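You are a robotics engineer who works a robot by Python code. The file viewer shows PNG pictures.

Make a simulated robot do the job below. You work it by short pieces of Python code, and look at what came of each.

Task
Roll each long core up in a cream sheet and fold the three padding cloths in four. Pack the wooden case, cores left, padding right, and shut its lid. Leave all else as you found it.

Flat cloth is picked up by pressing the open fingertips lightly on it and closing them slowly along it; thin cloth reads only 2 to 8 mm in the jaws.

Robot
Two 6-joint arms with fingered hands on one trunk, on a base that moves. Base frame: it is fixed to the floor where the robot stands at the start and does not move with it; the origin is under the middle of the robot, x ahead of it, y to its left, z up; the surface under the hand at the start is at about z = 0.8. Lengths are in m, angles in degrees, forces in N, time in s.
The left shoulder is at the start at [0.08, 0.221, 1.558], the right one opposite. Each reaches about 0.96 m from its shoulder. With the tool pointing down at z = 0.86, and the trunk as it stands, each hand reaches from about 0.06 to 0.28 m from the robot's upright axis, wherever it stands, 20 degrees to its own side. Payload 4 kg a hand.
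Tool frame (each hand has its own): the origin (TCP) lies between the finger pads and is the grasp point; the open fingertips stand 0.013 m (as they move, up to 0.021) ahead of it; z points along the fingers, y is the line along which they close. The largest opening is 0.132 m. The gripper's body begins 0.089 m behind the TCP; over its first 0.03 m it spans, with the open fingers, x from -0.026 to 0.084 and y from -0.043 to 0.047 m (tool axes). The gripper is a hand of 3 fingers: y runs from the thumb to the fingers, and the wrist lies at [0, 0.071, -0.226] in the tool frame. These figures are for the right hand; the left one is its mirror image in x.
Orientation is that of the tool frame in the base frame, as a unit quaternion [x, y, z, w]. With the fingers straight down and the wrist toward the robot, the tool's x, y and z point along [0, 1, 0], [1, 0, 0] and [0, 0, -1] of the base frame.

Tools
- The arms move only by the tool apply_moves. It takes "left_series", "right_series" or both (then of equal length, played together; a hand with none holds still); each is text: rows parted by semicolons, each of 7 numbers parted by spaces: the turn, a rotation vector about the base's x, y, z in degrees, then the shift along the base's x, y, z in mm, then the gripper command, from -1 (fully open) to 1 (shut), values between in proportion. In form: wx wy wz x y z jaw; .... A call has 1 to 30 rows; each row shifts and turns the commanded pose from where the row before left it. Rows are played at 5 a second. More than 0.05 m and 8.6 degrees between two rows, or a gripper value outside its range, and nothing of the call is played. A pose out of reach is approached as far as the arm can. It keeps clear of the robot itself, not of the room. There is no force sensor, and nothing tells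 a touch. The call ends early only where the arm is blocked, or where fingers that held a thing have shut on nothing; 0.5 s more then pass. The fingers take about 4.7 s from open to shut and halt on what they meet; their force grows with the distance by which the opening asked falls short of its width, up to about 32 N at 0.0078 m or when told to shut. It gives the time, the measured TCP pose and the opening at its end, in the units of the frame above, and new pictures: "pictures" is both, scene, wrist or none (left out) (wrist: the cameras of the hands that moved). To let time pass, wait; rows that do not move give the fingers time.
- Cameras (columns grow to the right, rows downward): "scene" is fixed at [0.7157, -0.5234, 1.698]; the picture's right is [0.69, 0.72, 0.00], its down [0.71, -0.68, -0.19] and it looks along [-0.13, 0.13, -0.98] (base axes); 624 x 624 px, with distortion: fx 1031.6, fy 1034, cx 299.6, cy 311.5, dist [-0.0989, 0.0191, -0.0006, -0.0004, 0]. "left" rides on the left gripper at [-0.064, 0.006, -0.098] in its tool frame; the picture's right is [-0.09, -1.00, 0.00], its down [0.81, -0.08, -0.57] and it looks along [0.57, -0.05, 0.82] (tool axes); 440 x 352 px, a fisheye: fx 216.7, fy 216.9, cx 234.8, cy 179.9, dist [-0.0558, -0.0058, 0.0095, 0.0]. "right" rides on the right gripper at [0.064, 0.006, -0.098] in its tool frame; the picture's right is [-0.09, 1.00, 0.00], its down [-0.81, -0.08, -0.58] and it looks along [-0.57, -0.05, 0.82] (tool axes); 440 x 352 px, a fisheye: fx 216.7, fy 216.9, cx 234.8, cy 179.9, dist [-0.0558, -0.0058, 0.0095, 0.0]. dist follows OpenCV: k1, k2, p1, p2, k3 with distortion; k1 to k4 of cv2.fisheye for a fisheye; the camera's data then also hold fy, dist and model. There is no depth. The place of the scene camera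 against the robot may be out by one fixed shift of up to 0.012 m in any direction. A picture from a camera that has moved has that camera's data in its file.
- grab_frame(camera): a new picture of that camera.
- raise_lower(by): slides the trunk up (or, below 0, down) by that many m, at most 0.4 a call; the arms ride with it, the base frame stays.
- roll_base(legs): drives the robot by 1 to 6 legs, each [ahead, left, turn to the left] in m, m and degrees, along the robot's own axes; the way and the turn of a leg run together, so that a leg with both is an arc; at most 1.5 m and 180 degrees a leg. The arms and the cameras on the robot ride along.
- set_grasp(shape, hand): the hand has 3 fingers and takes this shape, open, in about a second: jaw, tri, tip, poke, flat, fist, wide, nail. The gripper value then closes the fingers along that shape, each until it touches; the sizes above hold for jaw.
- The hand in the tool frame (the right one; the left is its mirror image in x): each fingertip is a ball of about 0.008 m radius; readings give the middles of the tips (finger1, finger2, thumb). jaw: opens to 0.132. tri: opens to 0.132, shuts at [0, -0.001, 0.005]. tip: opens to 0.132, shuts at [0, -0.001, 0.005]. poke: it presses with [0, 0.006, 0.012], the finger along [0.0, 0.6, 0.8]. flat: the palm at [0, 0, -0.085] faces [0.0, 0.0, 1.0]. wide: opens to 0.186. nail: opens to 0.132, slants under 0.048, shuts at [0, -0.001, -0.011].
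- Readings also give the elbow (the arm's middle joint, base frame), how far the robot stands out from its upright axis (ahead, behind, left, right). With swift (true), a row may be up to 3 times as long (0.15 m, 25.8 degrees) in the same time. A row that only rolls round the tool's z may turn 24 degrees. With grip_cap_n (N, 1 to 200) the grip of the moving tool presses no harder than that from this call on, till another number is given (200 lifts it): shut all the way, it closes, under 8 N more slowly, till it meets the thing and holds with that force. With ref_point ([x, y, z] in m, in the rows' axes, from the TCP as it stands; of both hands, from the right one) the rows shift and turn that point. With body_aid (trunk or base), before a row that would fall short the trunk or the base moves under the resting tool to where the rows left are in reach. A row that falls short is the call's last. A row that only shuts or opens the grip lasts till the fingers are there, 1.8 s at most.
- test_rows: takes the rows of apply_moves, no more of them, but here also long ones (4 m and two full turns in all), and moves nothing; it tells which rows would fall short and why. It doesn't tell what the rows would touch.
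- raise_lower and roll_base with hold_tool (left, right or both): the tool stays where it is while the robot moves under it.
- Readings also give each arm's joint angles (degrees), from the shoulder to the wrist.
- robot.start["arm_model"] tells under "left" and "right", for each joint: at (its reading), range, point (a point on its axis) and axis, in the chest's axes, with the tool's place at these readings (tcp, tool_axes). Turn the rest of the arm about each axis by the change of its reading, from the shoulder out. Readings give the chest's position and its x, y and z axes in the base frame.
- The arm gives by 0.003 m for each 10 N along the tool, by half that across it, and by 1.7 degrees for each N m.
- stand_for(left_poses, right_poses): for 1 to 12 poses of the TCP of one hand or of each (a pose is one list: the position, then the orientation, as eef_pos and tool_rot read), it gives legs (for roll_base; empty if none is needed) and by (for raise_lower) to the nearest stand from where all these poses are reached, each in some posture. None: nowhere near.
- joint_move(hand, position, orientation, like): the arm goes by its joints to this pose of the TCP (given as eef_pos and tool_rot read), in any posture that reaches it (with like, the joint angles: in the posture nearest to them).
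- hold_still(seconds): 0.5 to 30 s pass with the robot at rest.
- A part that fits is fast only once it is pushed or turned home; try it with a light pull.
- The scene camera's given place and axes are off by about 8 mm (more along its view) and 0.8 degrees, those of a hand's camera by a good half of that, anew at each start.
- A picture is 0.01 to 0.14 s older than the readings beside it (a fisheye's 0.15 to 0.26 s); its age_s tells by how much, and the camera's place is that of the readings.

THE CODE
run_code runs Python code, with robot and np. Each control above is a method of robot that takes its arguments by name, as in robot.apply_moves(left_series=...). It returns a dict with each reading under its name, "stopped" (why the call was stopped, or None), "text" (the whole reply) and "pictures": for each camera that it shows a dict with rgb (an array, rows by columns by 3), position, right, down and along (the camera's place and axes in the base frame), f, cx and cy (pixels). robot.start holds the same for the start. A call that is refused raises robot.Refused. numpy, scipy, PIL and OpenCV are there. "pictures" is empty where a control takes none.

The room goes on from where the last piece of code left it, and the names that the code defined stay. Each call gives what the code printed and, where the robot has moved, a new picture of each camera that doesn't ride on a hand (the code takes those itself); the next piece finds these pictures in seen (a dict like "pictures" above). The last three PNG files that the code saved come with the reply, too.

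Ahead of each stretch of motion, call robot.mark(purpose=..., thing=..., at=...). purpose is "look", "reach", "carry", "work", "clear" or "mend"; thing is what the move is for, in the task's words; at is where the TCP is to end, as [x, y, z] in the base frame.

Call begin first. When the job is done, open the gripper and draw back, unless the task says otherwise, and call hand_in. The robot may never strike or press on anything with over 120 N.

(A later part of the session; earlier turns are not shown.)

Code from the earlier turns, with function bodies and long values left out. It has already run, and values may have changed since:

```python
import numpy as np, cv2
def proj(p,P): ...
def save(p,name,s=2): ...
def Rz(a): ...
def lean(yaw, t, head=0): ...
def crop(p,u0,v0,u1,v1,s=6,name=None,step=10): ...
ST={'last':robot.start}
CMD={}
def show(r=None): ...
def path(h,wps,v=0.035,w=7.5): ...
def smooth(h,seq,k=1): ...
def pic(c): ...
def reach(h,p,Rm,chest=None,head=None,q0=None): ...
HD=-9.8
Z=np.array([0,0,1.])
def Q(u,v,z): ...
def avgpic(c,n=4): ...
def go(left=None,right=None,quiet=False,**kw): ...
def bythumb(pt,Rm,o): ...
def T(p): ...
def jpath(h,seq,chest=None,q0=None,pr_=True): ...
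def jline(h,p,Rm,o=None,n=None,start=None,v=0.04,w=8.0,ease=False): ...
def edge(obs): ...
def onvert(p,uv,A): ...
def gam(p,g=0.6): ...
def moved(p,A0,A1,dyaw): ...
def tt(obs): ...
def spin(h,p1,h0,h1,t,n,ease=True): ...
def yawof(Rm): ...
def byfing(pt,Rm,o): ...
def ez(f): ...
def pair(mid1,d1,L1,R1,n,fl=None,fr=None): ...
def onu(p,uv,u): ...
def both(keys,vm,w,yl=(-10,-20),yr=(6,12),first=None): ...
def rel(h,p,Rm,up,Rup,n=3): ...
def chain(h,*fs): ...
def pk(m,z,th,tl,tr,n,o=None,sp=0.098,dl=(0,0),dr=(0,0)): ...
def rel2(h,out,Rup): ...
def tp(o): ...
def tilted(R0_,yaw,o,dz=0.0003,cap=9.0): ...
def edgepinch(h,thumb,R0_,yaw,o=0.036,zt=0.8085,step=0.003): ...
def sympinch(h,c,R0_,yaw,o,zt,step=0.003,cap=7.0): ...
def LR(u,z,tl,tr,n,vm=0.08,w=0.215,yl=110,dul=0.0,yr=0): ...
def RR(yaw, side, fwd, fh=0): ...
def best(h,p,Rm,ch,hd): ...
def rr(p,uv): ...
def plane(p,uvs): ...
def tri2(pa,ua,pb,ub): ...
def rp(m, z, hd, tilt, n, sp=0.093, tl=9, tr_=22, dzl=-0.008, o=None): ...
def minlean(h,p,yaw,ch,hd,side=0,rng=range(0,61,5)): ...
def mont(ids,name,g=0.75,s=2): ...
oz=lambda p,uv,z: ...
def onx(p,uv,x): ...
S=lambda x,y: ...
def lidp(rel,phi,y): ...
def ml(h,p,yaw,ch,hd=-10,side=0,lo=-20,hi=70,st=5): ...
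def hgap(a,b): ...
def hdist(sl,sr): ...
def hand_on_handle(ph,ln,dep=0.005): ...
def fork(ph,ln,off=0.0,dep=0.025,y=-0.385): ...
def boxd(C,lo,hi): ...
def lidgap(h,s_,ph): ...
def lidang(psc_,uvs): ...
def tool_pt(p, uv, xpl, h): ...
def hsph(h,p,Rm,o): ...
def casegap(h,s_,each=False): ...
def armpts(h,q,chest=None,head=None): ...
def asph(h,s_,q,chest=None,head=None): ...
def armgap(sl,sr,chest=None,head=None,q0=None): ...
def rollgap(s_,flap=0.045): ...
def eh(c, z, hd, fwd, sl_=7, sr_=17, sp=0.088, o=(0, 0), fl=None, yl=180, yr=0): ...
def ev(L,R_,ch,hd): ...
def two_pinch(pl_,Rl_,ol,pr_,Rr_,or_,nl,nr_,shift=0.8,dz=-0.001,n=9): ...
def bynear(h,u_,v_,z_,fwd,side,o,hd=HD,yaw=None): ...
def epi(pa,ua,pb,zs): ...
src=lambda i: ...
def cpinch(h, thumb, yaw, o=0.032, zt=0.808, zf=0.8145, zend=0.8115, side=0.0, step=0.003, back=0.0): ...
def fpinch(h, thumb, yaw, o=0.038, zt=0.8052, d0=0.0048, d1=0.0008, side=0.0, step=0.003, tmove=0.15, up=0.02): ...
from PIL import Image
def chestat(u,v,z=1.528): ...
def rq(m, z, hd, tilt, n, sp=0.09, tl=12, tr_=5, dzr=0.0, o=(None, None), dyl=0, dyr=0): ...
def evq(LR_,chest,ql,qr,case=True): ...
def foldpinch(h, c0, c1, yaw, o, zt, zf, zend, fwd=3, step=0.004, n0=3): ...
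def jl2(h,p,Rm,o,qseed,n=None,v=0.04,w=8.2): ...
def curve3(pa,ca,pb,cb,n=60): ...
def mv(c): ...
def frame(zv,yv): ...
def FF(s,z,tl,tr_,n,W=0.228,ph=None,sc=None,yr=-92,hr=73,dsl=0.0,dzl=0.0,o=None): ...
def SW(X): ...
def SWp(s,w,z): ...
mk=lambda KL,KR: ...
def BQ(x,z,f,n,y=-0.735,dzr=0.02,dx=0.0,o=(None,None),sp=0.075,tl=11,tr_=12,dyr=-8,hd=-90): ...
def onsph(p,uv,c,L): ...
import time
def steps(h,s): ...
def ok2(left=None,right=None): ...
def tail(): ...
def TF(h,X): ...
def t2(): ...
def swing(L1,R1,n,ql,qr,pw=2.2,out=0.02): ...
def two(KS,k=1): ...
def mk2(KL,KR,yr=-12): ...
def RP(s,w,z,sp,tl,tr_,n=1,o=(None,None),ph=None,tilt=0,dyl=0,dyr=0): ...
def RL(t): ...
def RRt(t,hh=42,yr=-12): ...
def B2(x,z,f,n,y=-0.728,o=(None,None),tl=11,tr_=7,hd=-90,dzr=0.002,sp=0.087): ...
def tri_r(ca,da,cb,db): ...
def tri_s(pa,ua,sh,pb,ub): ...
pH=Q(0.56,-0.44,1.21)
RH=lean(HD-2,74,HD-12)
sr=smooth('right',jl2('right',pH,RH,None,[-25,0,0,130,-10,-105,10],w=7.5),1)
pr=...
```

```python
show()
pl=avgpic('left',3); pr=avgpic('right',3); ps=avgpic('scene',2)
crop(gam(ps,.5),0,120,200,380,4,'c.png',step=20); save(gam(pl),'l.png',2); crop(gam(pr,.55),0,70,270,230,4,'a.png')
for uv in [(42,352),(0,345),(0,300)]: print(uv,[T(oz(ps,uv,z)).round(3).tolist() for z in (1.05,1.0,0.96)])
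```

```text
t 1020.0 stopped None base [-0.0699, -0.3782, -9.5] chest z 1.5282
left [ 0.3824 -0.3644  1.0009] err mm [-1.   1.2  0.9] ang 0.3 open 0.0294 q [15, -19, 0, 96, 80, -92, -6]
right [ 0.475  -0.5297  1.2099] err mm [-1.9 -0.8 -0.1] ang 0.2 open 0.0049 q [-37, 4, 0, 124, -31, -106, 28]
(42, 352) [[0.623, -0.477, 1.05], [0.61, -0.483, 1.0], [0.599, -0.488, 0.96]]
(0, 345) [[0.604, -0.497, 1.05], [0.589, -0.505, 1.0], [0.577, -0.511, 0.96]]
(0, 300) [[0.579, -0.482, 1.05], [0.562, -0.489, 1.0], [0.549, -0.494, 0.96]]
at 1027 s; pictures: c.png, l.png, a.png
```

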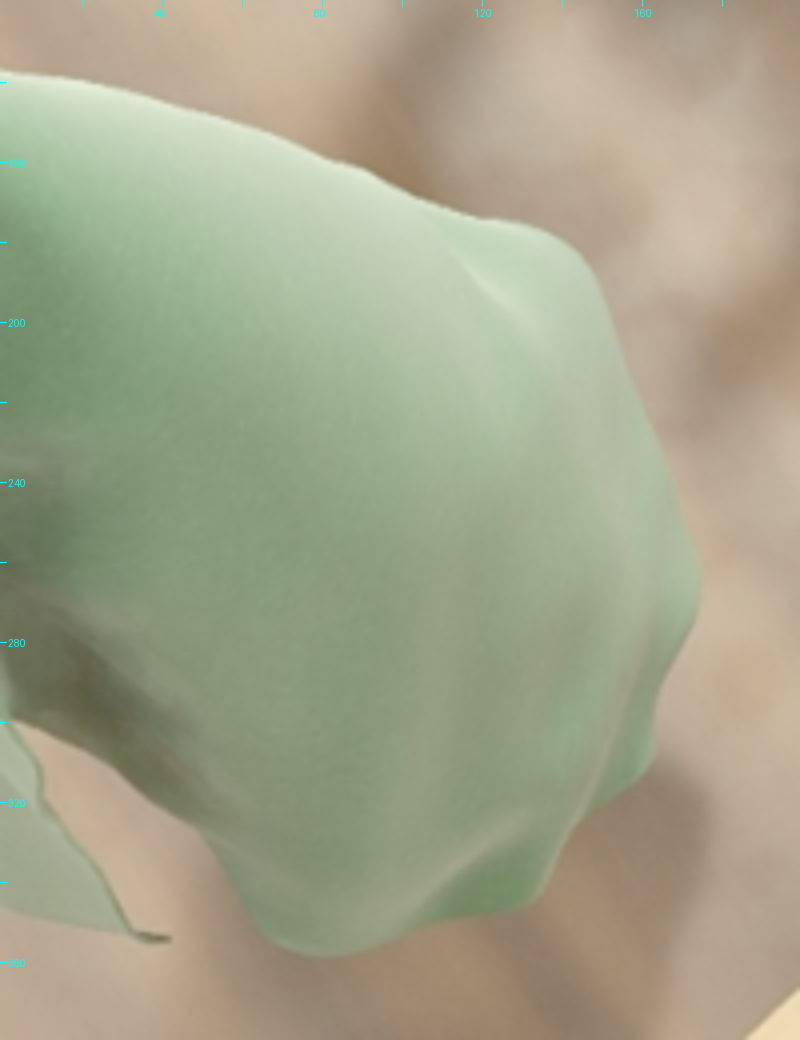

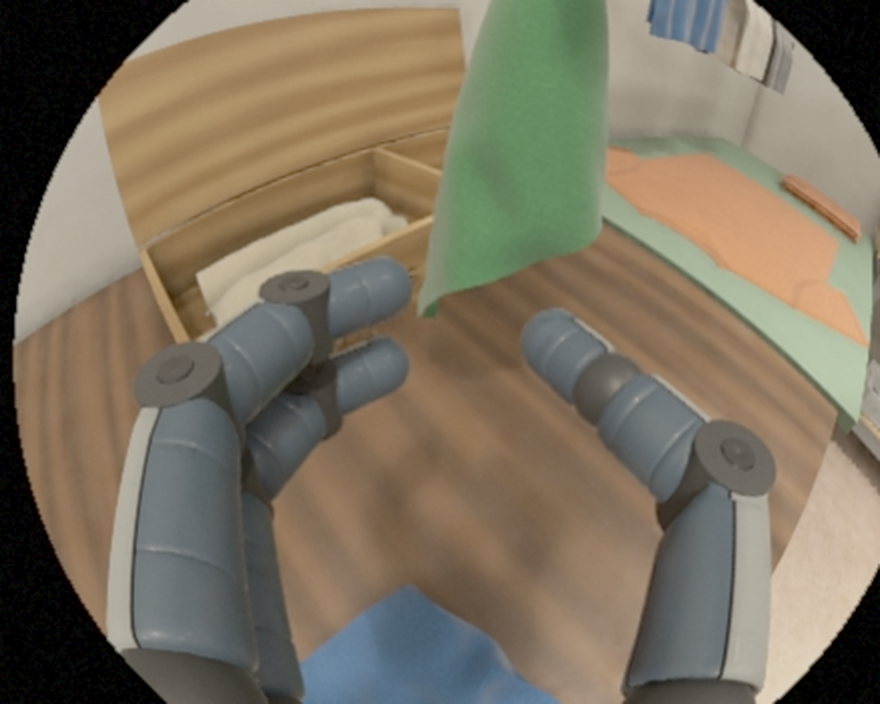

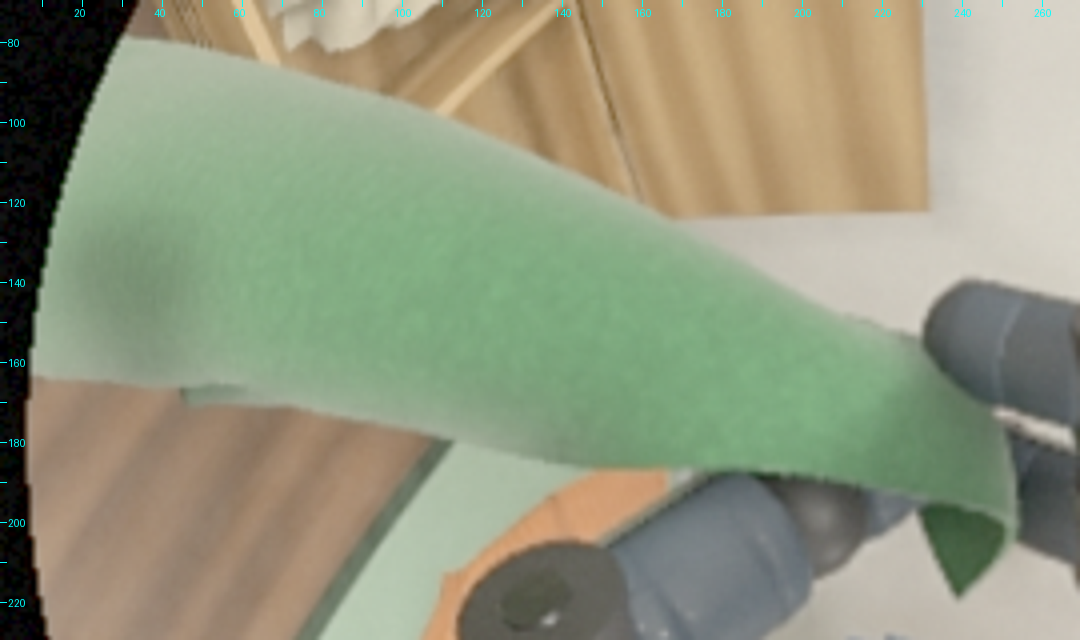

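```python
qr=ST['last']['right_joint angles']
for p in [Q(0.50,-0.36,1.21),Q(0.48,-0.30,1.21),Q(0.50,-0.40,1.19)]:
  for hh,t in [(60,80),(70,85),(80,88),(70,95)]:
    q,e=reach('right',p,lean(HD+hh,t,HD+hh),q0=[-10,0,0,125,60,-105,-20]); print(T(p).round(2),hh,t,np.round(q).astype(int).tolist(),round(e,4))
```

```text
[ 0.5  -0.36  1.21] 60 80 [-10, -2, 0, 127, 29, -96, -38] 0.0001
[ 0.5  -0.36  1.21] 70 85 [-6, 0, 0, 121, 40, -96, -50] 0.0001
[ 0.5  -0.36  1.21] 80 88 [-3, 5, 0, 114, 47, -100, -60] 0.0002
[ 0.5  -0.36  1.21] 70 95 [-4, -3, 0, 117, 49, -86, -56] 0.0
[ 0.48 -0.3   1.21] 60 80 [-22, -2, 0, 127, 24, -92, -30] 0.0001
[ 0.48 -0.3   1.21] 70 85 [-16, -1, 0, 122, 35, -91, -43] 0.0
[ 0.48 -0.3   1.21] 80 88 [-12, 3, 0, 116, 44, -94, -54] 0.0001
[ 0.48 -0.3   1.21] 70 95 [-14, -4, 0, 119, 43, -79, -49] 0.0001
[ 0.5  -0.4   1.19] 60 80 [-3, -4, 0, 126, 33, -96, -45] 0.0001
[ 0.5  -0.4   1.19] 70 85 [1, -1, 0, 119, 42, -97, -57] 0.0
[ 0.5  -0.4   1.19] 80 88 [3, 4, 0, 111, 49, -101, -66] 0.0
[ 0.5  -0.4   1.19] 70 95 [3, -4, 0, 115, 51, -89, -63] 0.0
at 1027 s; pictures: none, as the robot has not moved
```

```python
pH=Q(0.51,-0.42,1.22); RH=lean(HD+82,86,HD+82)
sr=smooth('right',jl2('right',pH,RH,None,[3,4,0,111,49,-101,-66],w=7),1); _=jpath('right',sr[::4]+sr[-1:])
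sl=path('left',[(Q(0.485,-0.265,1.0),lean(HD-48+90,80,HD-48),0.03,5)]); _=jpath('left',sl[-1:])
print(len(sr),armgap(sl,sr).min())
robot.mark(purpose='mend',thing='green padding cloth',at=pH.tolist())
if ok2(sl,sr):
    r=go(sl,sr); robot.hold_still(seconds=2.5)
    pl=avgpic('left',2); pr=avgpic('right',2); ps=pic('scene')
    save(gam(pl),'l.png',2); save(gam(pr),'r.png',2)
```

```text
[ 0.566 -0.434  1.195] [-33, 5, 0, 122, -26, -106, 22] 0.000
[ 0.574 -0.411  1.153] [-23, 6, 0, 119, -6, -107, -1] 0.000
[ 0.56  -0.394  1.149] [-13, 7, 0, 117, 14, -108, -24] 0.000
[ 0.535 -0.398  1.181] [-2, 8, 0, 114, 35, -108, -48] 0.000
[ 0.51 -0.42  1.22] [5, 8, 0, 112, 50, -109, -65] 0.000
[ 0.485 -0.265  1.   ] [19, -4, 0, 82, 78, -105, -9] 0.000
16 0.165
16 rows: every row is in reach
left fingertips at the last pose, as now bent (base frame): [[0.454, -0.337, 1.012], [0.452, -0.334, 0.988], [0.414, -0.358, 1.0]]
right fingertips at the last pose, as now bent (base frame): [[0.419, -0.495, 1.226], [0.442, -0.501, 1.225], [0.429, -0.501, 1.216]]
t 1031.3 stopped None base [-0.0699, -0.3782, -9.5] chest z 1.5282
left [ 0.4318 -0.343   1.0004] err mm [-1.   0.7  0.4] ang 0.3 open 0.031 q [20, -5, 0, 83, 78, -106, -9]
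right [ 0.4289 -0.5017  1.2199] err mm [-2.2 -1.  -0.1] ang 0.3 open 0.0049 q [5, 8, 0, 114, 50, -109, -65]
at 1037 s; pictures: scene, l.png, r.png
```

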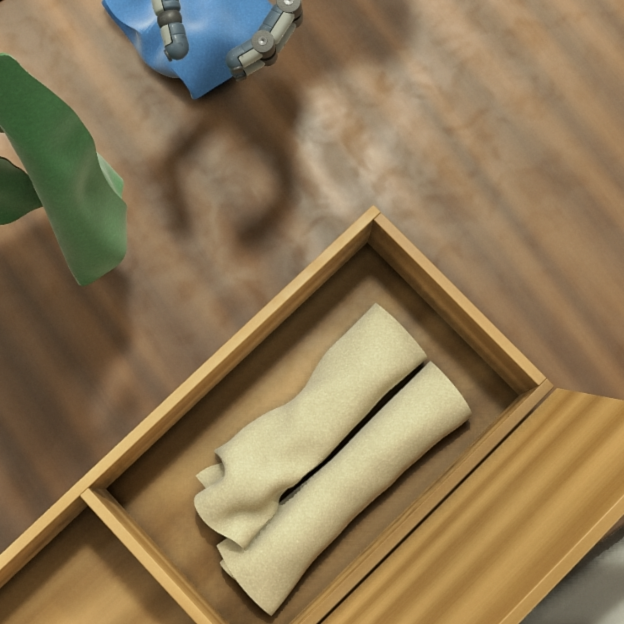

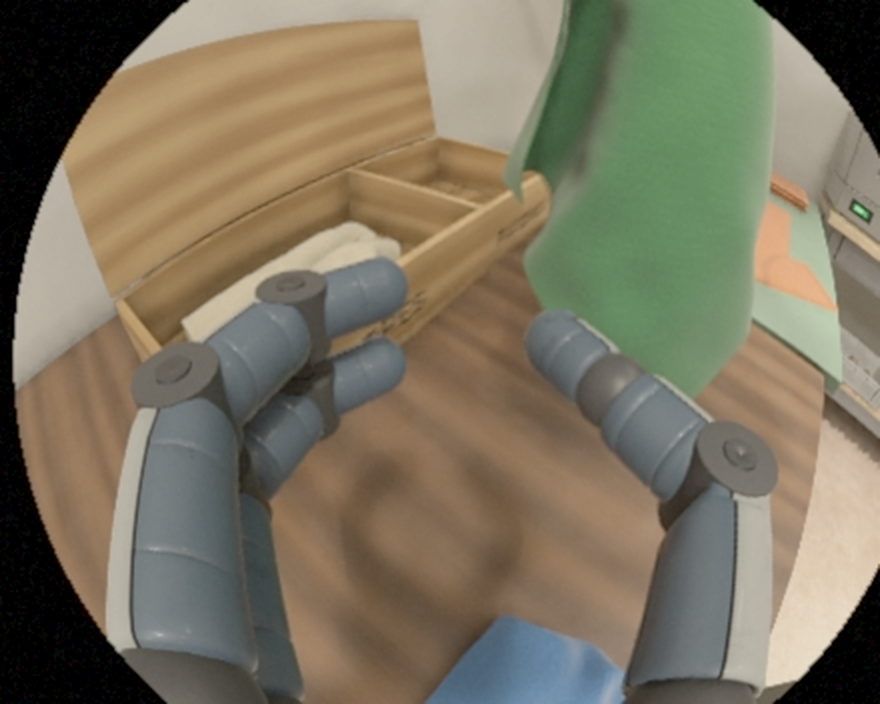

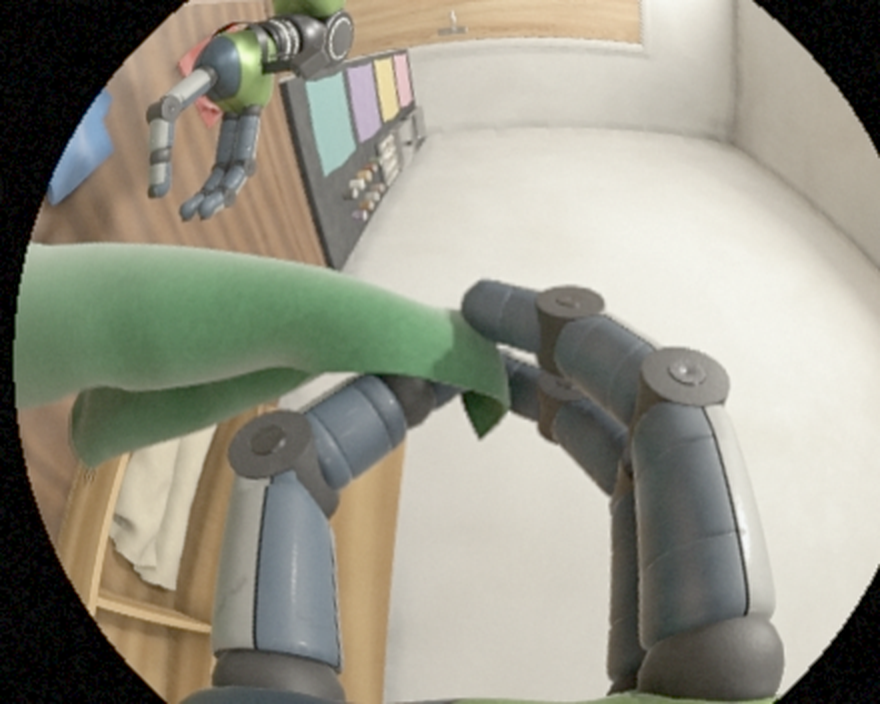

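```python
pl=avgpic('left',5); pr=avgpic('right',5); ps=avgpic('scene',3)
crop(gam(pl,.55),235,0,345,150,6,'a.png'); crop(gam(pr,.55),0,110,260,250,4,'b.png'); crop(gam(ps,.5),0,40,150,300,4,'c.png',step=20)
for a,b in [((260,100),(82,285))]:
    X,e=tri2(pl,a,ps,b); print(T(X).round(3),e,proj(pr,X),np.linalg.norm(X-CMD['right'][0]))
X,e=tri2(pl,(260,100),pr,(45,234)); print(T(X).round(3),e,proj(ps,X),np.linalg.norm(X-CMD['right'][0]))
```

```text
[ 0.577 -0.433  0.963] 0.012825563170112471 [ 45.41583635 228.38936436] 0.26585573781248495
[ 0.585 -0.435  0.958] 0.0017697462187632165 [ 94.48131187 296.76650434] 0.272864188953476
at 1037 s; pictures: a.png, b.png, c.png
```

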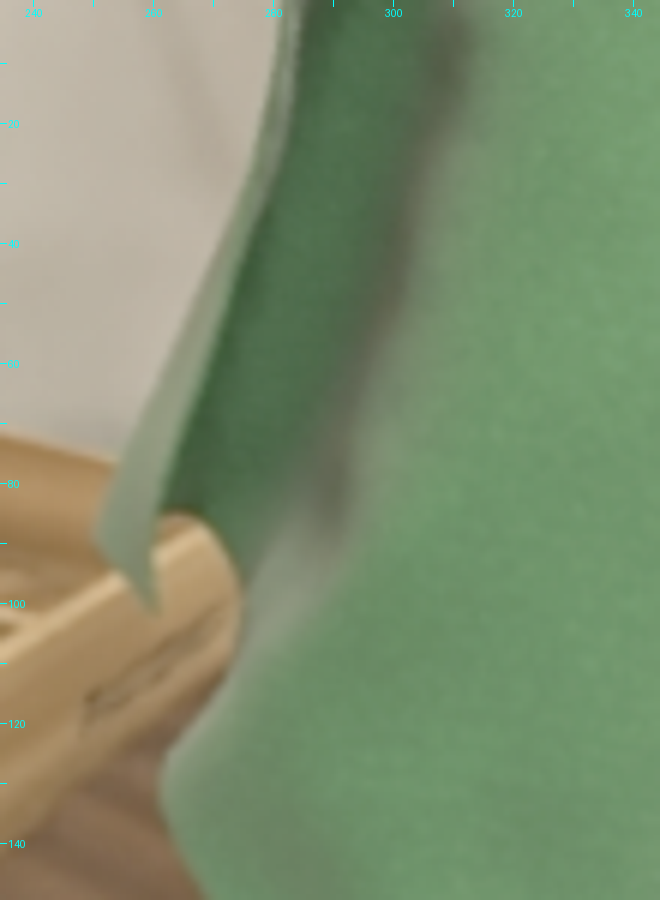

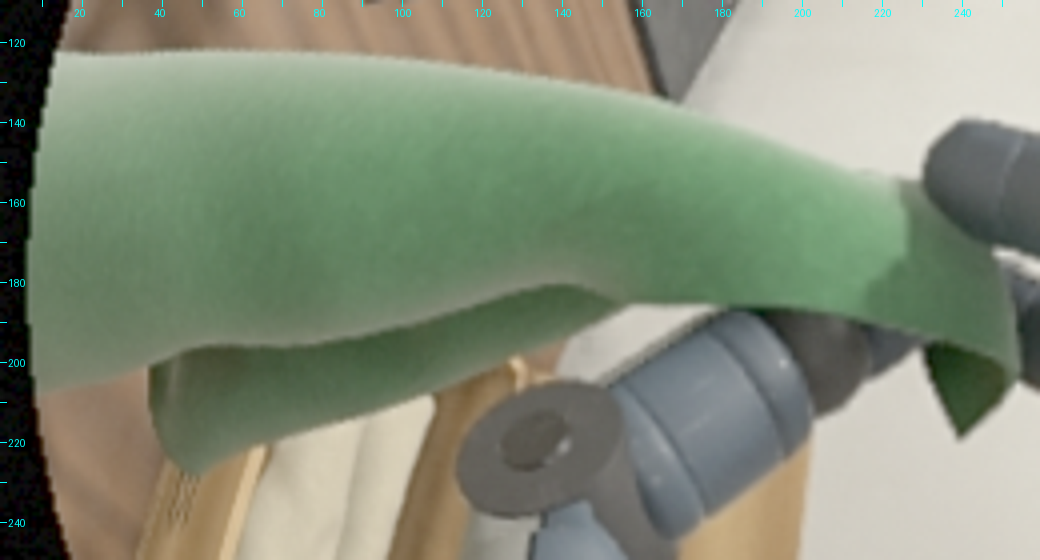

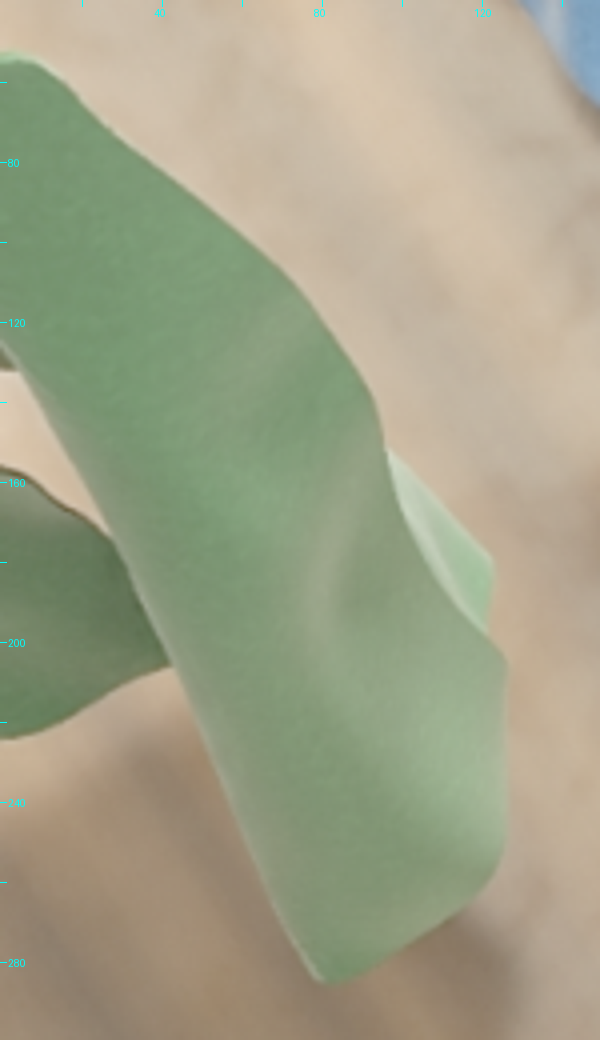

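```python
E=curve3(pl,[(260,101),(255,94),(250,88),(262,85),(270,88)],ps,[(96,152),(102,172),(112,190),(126,205),(126,230),(125,255),(105,274),(82,285)])
print([round(float(np.linalg.norm(x-CMD['right'][0])),3) for x in E],proj(pr,E))
E1=curve3(pl,[(260,88),(264,70),(272,48),(280,28)],ps,[(126,205),(112,190),(102,172),(96,152),(90,135),(72,110),(45,88)])
```

```text
[260. 101.] [126. 212.] [ 0.551 -0.381  0.984] 0.0
[255.  94.] [126. 232.] [ 0.564 -0.389  0.986] 0.0
[250.  88.] [125. 255.] [ 0.578 -0.398  0.987] 0.0008
[262.  85.] [ 96. 278.] [ 0.58  -0.425  0.985] 0.0
[270.  88.] [115. 193.] [ 0.541 -0.381  1.003] 0.0
[0.242, 0.242, 0.244, 0.245, 0.222] [[ 58.84305516 186.10390827]
 [ 61.68580439 197.77951383]
 [ 64.6022936  210.21620717]
 [ 56.5790059  226.81604053]
 [ 62.69341545 179.91430029]]
[260.  88.] [126. 205.] [ 0.552 -0.379  1.   ] 0.0001
[264.  70.] [119. 198.] [ 0.551 -0.38   1.02 ] 0.0
[272.  48.] [108. 182.] [ 0.547 -0.382  1.045] 0.0
[280.  28.] [ 99. 161.] [ 0.54  -0.379  1.068] 0.0001
at 1037 s; pictures: none, as the robot has not moved
```

```python
X=Q(0.551,-0.380,0.985); hd=-42; RG=lean(HD+hd+90,82,HD+hd); zv=RG[:,2]
pg=X-0.03*zv+0.010*Z+0.003*RG[:,1]
sl=smooth('left',path('left',[(pg-0.04*zv+0.02*RG[:,1],None,0.024,3),(pg,RG,0.02,4)]),1)
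print(armgap(sl,None).min()); _=jpath('left',sl[-1:])
robot.mark(purpose='mend',thing='green padding cloth corner',at=pg.tolist())
if ok2(sl): 
    r=go(sl); time.sleep(0.5); PLa=pl
    pl=avgpic('left',3); ps=pic('scene')
    crop(gam(pl),170,30,330,220,s=5,name='a.png'); crop(gam(ps,.5),0,60,220,300,s=4,name='c.png',step=20); print(proj(pl,X),proj(ps,X))
```

```text
0.158
[ 0.531 -0.358  0.999] [1, -3, 0, 79, 86, -82, -8] 0.000
7 rows: every row is in reach
left fingertips at the last pose, as now bent (base frame): [[0.482, -0.434, 1.011], [0.481, -0.431, 0.987], [0.444, -0.46, 0.999]]
t 1038.4 stopped None base [-0.0699, -0.3782, -9.5] chest z 1.5282
left [ 0.461  -0.4428  0.9994] err mm [-1.3  0.2  0.2] ang 0.4 open 0.0208 q [1, -4, 0, 80, 85, -83, -8]
right [ 0.429  -0.5019  1.2196] err mm [-2.1 -1.2 -0.4] ang 0.2 open 0.0049 q [5, 8, 0, 114, 50, -109, -65]
[235.81212142 158.63978569] [126.83834616 208.57966897]
at 1040 s; pictures: scene, a.png, c.png
```

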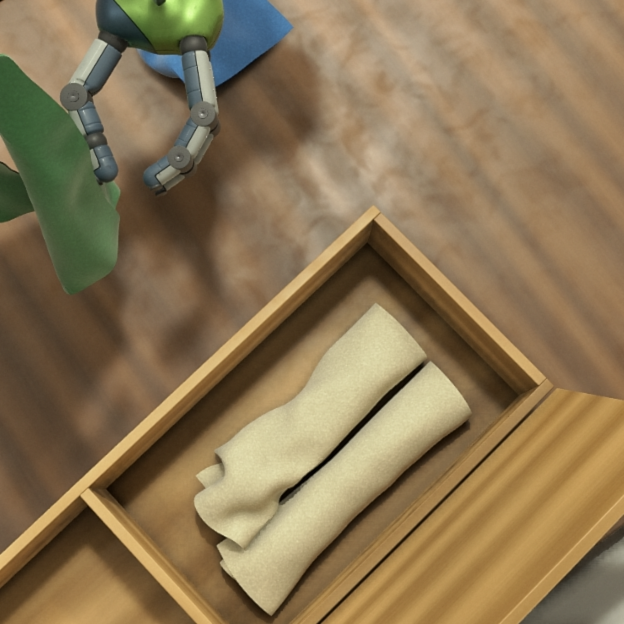

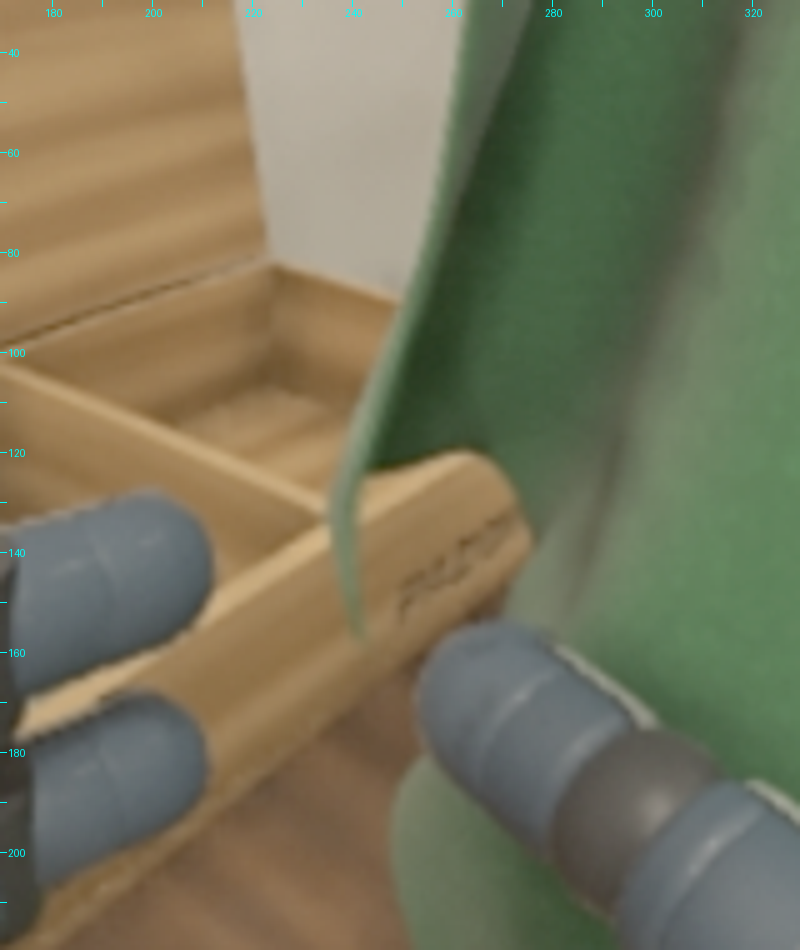

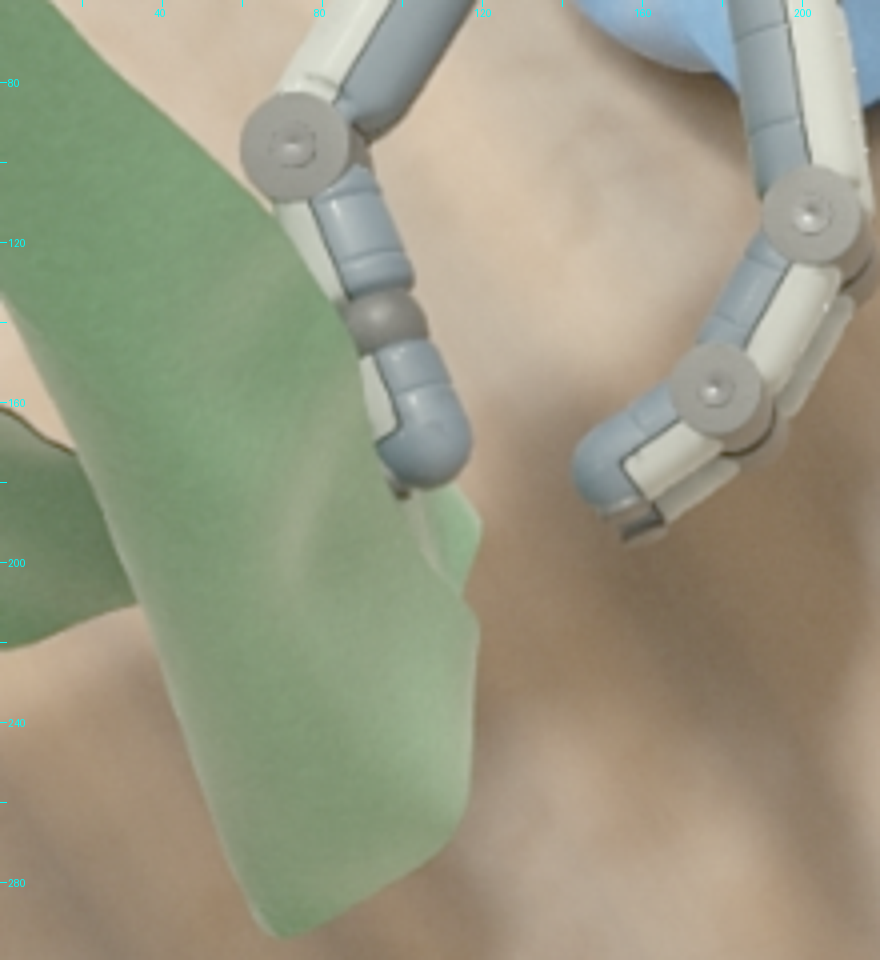

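```python
X,e=tri2(pl,(241.5,157),ps,(119,217)); print(T(X).round(3),e,TF('left',X))
E=curve3(pl,[(237,145),(236,134)],ps,[(119,217),(117,240),(116,262),(108,273)])
hd=-60; RG=lean(HD+hd+90,84,HD+hd); f=Rz(HD-35)@np.array([1,0,0.]); nrm=Rz(HD-35-90)@np.array([1,0,0.])
th1=X+0.014*Z+0.0145*nrm-0.020*f; th2=X+0.014*Z+0.0155*nrm+0.015*f
p1=bythumb(th1,RG,0.024); p2=bythumb(th2,RG,0.024); p3=bythumb(th2-0.004*nrm,RG,0.004)
print(T(p1).round(3),T(p2).round(3),T(CMD['left'][0]).round(3))
sl=path('left',[(p1,RG,0.024,3),(p2,None,None,4)]); _=jpath('left',sl[-1:])
if ok2(sl):
    r=go(sl); time.sleep(0.3); pl=avgpic('left',3); ps=pic('scene')
    crop(gam(pl),170,60,330,240,s=5,name='a.png'); crop(gam(ps,.5),0,100,220,330,s=4,name='c.png',step=20)
```

```text
[ 0.551 -0.387  0.983] 0.0005751454490758113 [[ 0.0109 -0.0084  0.0363]]
[237. 145.] [116. 262.] [ 0.575 -0.406  0.972] 0.0013
[236. 134.] [116. 262.] [ 0.577 -0.406  0.982] 0.0009
[ 0.542 -0.374  0.998] [ 0.57  -0.395  0.998] [ 0.531 -0.358  0.999]
[ 0.57  -0.395  0.998] [-1, 16, 0, 53, 82, -97, -18] 0.000
7 rows: every row is in reach
left fingertips at the last pose, as now bent (base frame): [[0.512, -0.485, 1.01], [0.512, -0.483, 0.986], [0.476, -0.495, 0.998]]
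t 1042.9 stopped None base [-0.0699, -0.3782, -9.5] chest z 1.5282
left [ 0.493  -0.4849  0.9982] err mm [-1.6  1.1  0.4] ang 0.2 open 0.0228 q [0, 14, 0, 56, 82, -98, -17]
right [ 0.4289 -0.5019  1.2197] err mm [-2.2 -1.2 -0.3] ang 0.3 open 0.0049 q [5, 7, 0, 114, 50, -109, -65]
at 1044 s; pictures: scene, a.png, c.png
```

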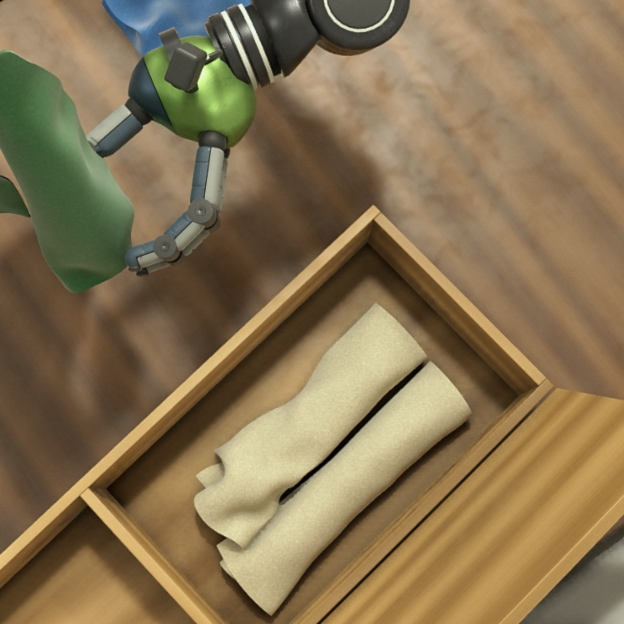

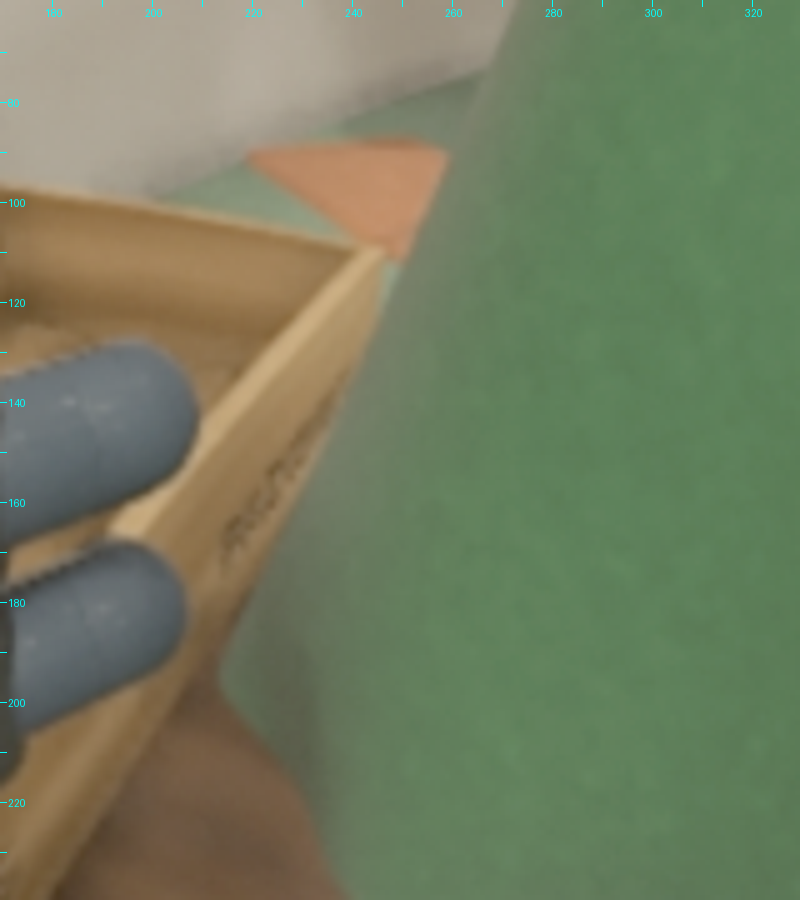

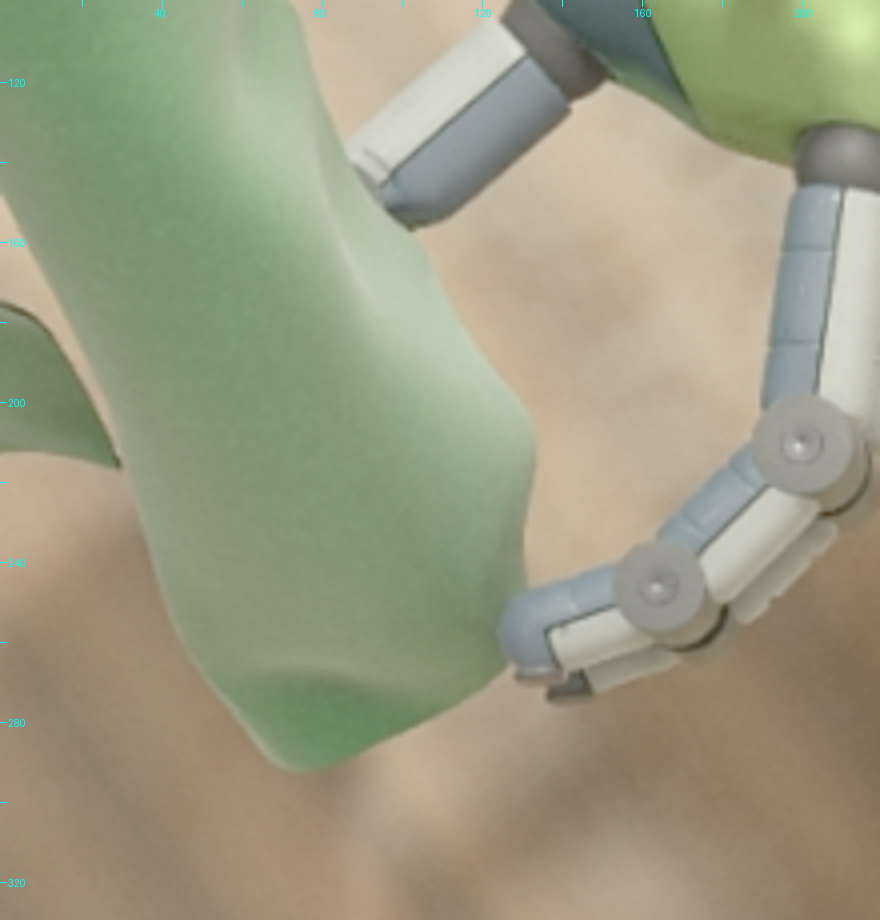

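```python
pl=avgpic('left',3); pr=avgpic('right',3); save(gam(pl),'l.png',2); save(gam(pr),'r.png',2)
```

```text
at 1044 s; pictures: l.png, r.png
```

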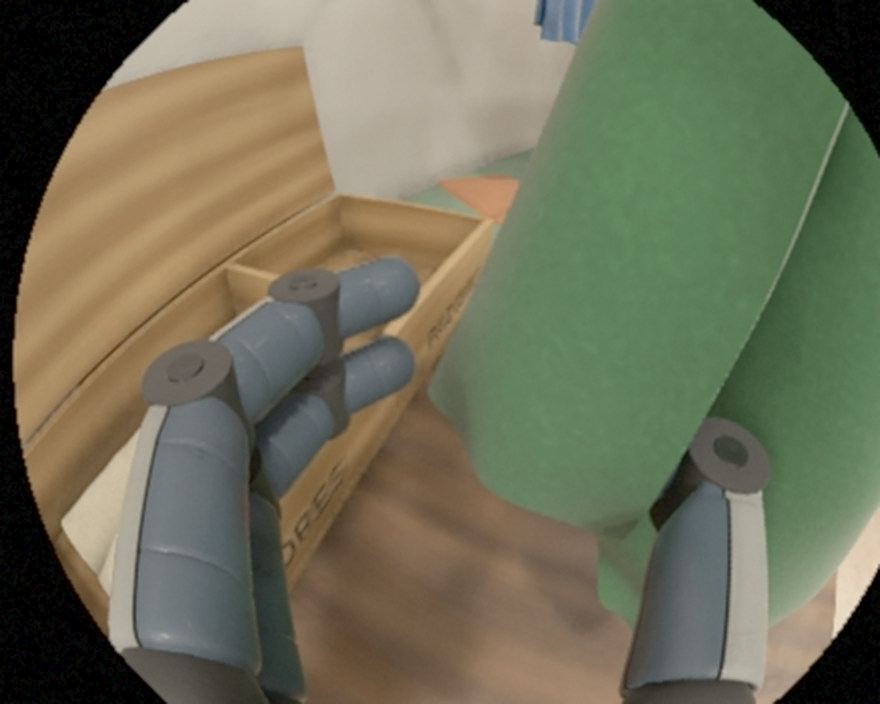

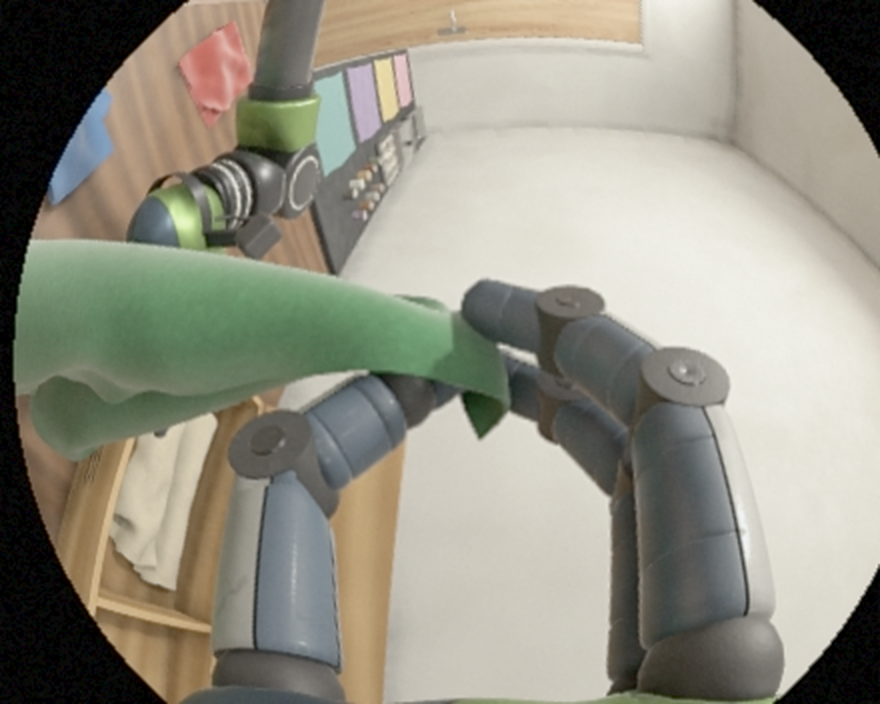

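```python
p0=CMD['left'][0]
sl=path('left',[(p0-0.015*f,None,None,3)])
r=go(sl); time.sleep(0.3); pl=avgpic('left',3); ps=pic('scene')
save(gam(pl),'l.png',2); crop(gam(ps,.5),0,100,220,330,s=3,name='c.png',step=20)
```

```text
t 1045.1 stopped None base [-0.0699, -0.3782, -9.5] chest z 1.5282
left [ 0.4822 -0.4748  0.9979] err mm [-1.7  0.6  0.1] ang 0.2 open 0.0228 q [1, 12, 0, 59, 82, -99, -16]
right [ 0.4289 -0.5019  1.2196] err mm [-2.2 -1.2 -0.4] ang 0.3 open 0.0049 q [5, 7, 0, 114, 50, -109, -65]
at 1045 s; pictures: scene, l.png, c.png
```

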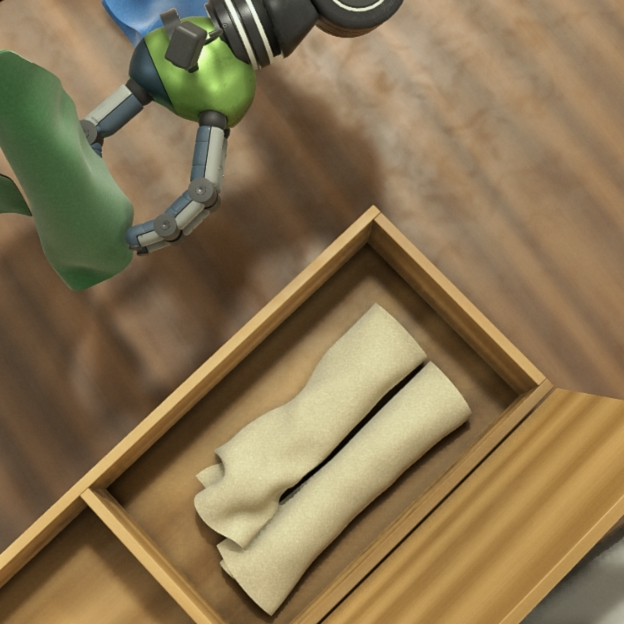

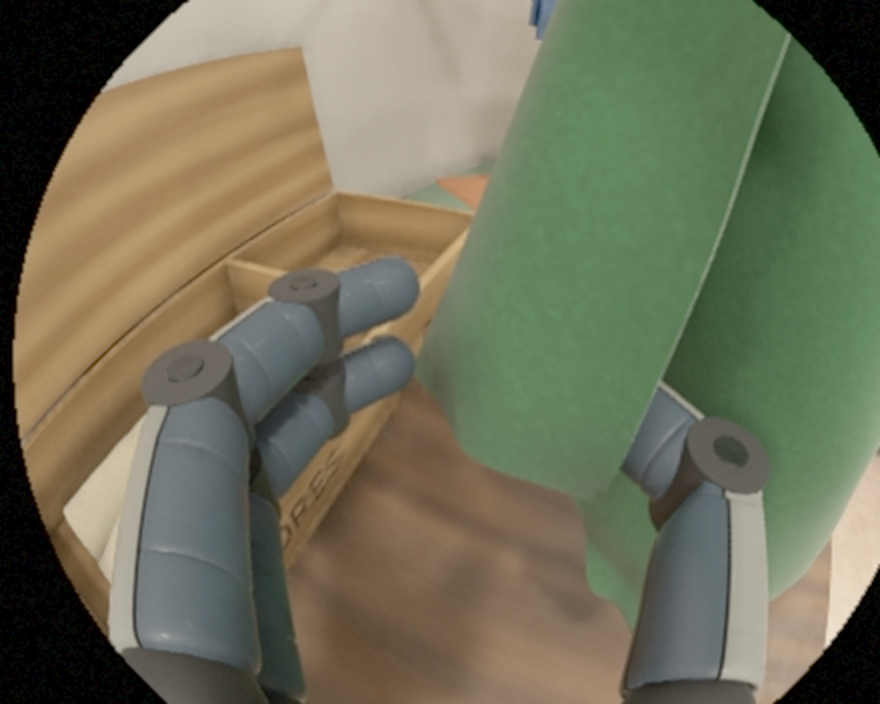

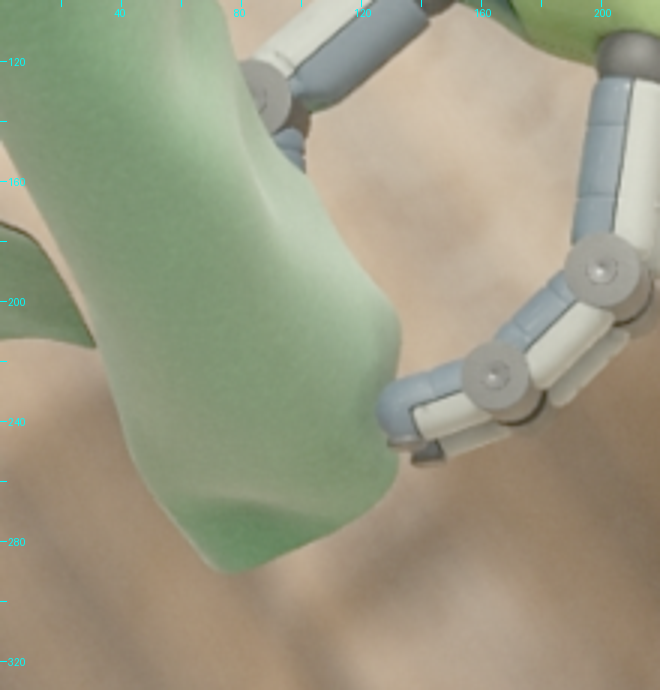

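```python
p0,R0_,_=CMD['left']
sl=path('left',[(p0-0.015*f,None,None,3),(p0-0.015*f+0.002*R0_[:,1],None,0.0,5),(None,None,None,2)])
r=go(sl); time.sleep(0.3); pl=avgpic('left',3); ps=pic('scene')
save(gam(pl),'l.png',2)
```

```text
t 1048.0 stopped None base [-0.0699, -0.3782, -9.5] chest z 1.5282
left [ 0.4742 -0.4633  0.9981] err mm [-1.   0.9  0.3] ang 0.2 open 0.0059 q [2, 10, 0, 62, 82, -100, -16]
right [ 0.429  -0.5019  1.2196] err mm [-2.1 -1.2 -0.4] ang 0.3 open 0.0049 q [5, 7, 0, 114, 50, -109, -65]
at 1050 s; pictures: scene, l.png
```

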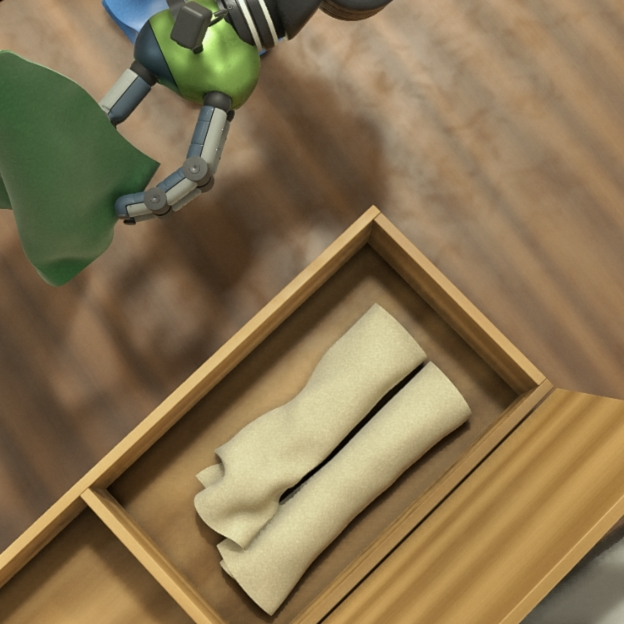

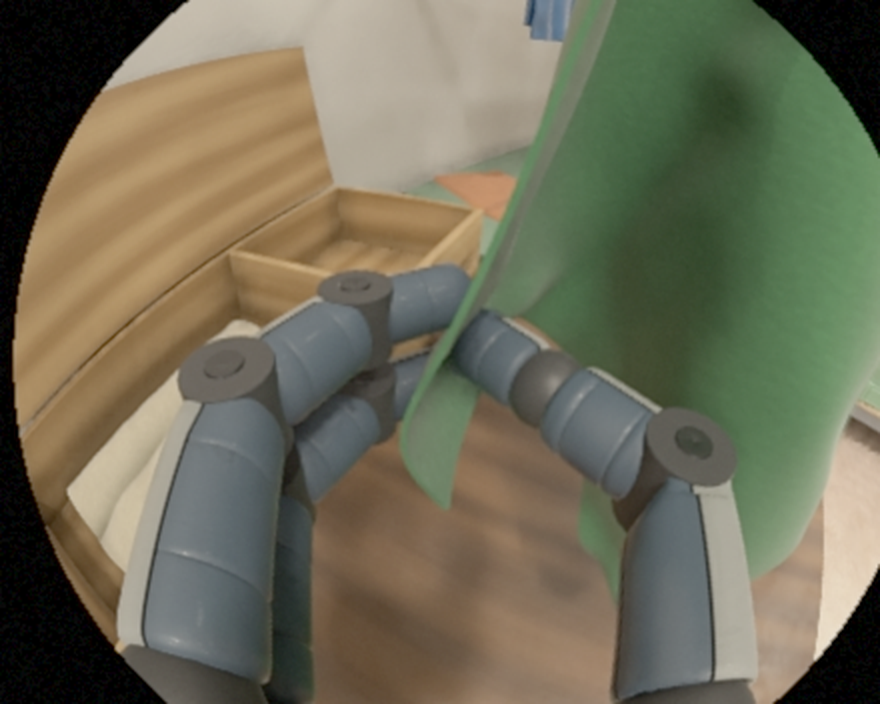

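```python
ql=[-10,0,0,110,-10,-100,-20]; qr=[-2,-26,0,142,49,-99,79]
L1,R1=FF(-0.062,1.095,54,28,1,yr=-24,hr=72,W=0.228,dzl=-0.014)
sl,sr=swing(L1,R1,21,ql,qr)
print(armgap(sl,sr).min()); _=jpath('right',sr[::4])
robot.mark(purpose='mend',thing='green padding cloth',at=L1[0].tolist())
if ok2(sl,sr):
    r=go(sl,sr); robot.hold_still(seconds=1.0)
    pl=pic('left'); pr=pic('right'); ps=pic('scene')
    Image.fromarray(np.hstack([gam(pl)['rgb'],gam(pr)['rgb']])).resize((1760,704),Image.LANCZOS).save('b.png')
```

```text
0.123
[ 0.512 -0.42   1.22 ] [5, 7, 0, 114, 50, -109, -58] 0.000
[ 0.51  -0.431  1.212] [5, 1, 0, 121, 51, -109, -29] 0.000
[ 0.481 -0.453  1.186] [5, -7, 0, 129, 51, -109, -2] 0.000
[ 0.431 -0.475  1.144] [5, -18, 0, 136, 51, -105, 22] 0.000
[ 0.38  -0.487  1.108] [3, -25, 0, 140, 50, -101, 48] 0.000
[ 0.349 -0.49   1.095] [-1, -25, 0, 141, 50, -100, 79] 0.000
21 rows: every row is in reach
left fingertips at the last pose, as now bent (base frame): [[0.446, -0.432, 1.083], [0.465, -0.418, 1.086], [0.451, -0.418, 1.077]]
right fingertips at the last pose, as now bent (base frame): [[0.271, -0.548, 1.098], [0.25, -0.55, 1.085], [0.258, -0.539, 1.094]]
t 1054.4 stopped None base [-0.0699, -0.3782, -9.5] chest z 1.5283
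left [ 0.452  -0.4196  1.082 ] err mm [-1.2  1.3  1. ] ang 0.2 open 0.0046 q [-17, -4, 0, 121, -1, -101, -29]
right [ 0.2579 -0.5438  1.095 ] err mm [-2.4 -1.4 -0. ] ang 0.2 open 0.0048 q [-1, -26, 0, 142, 49, -99, 79]
at 1056 s; pictures: scene, b.png
```

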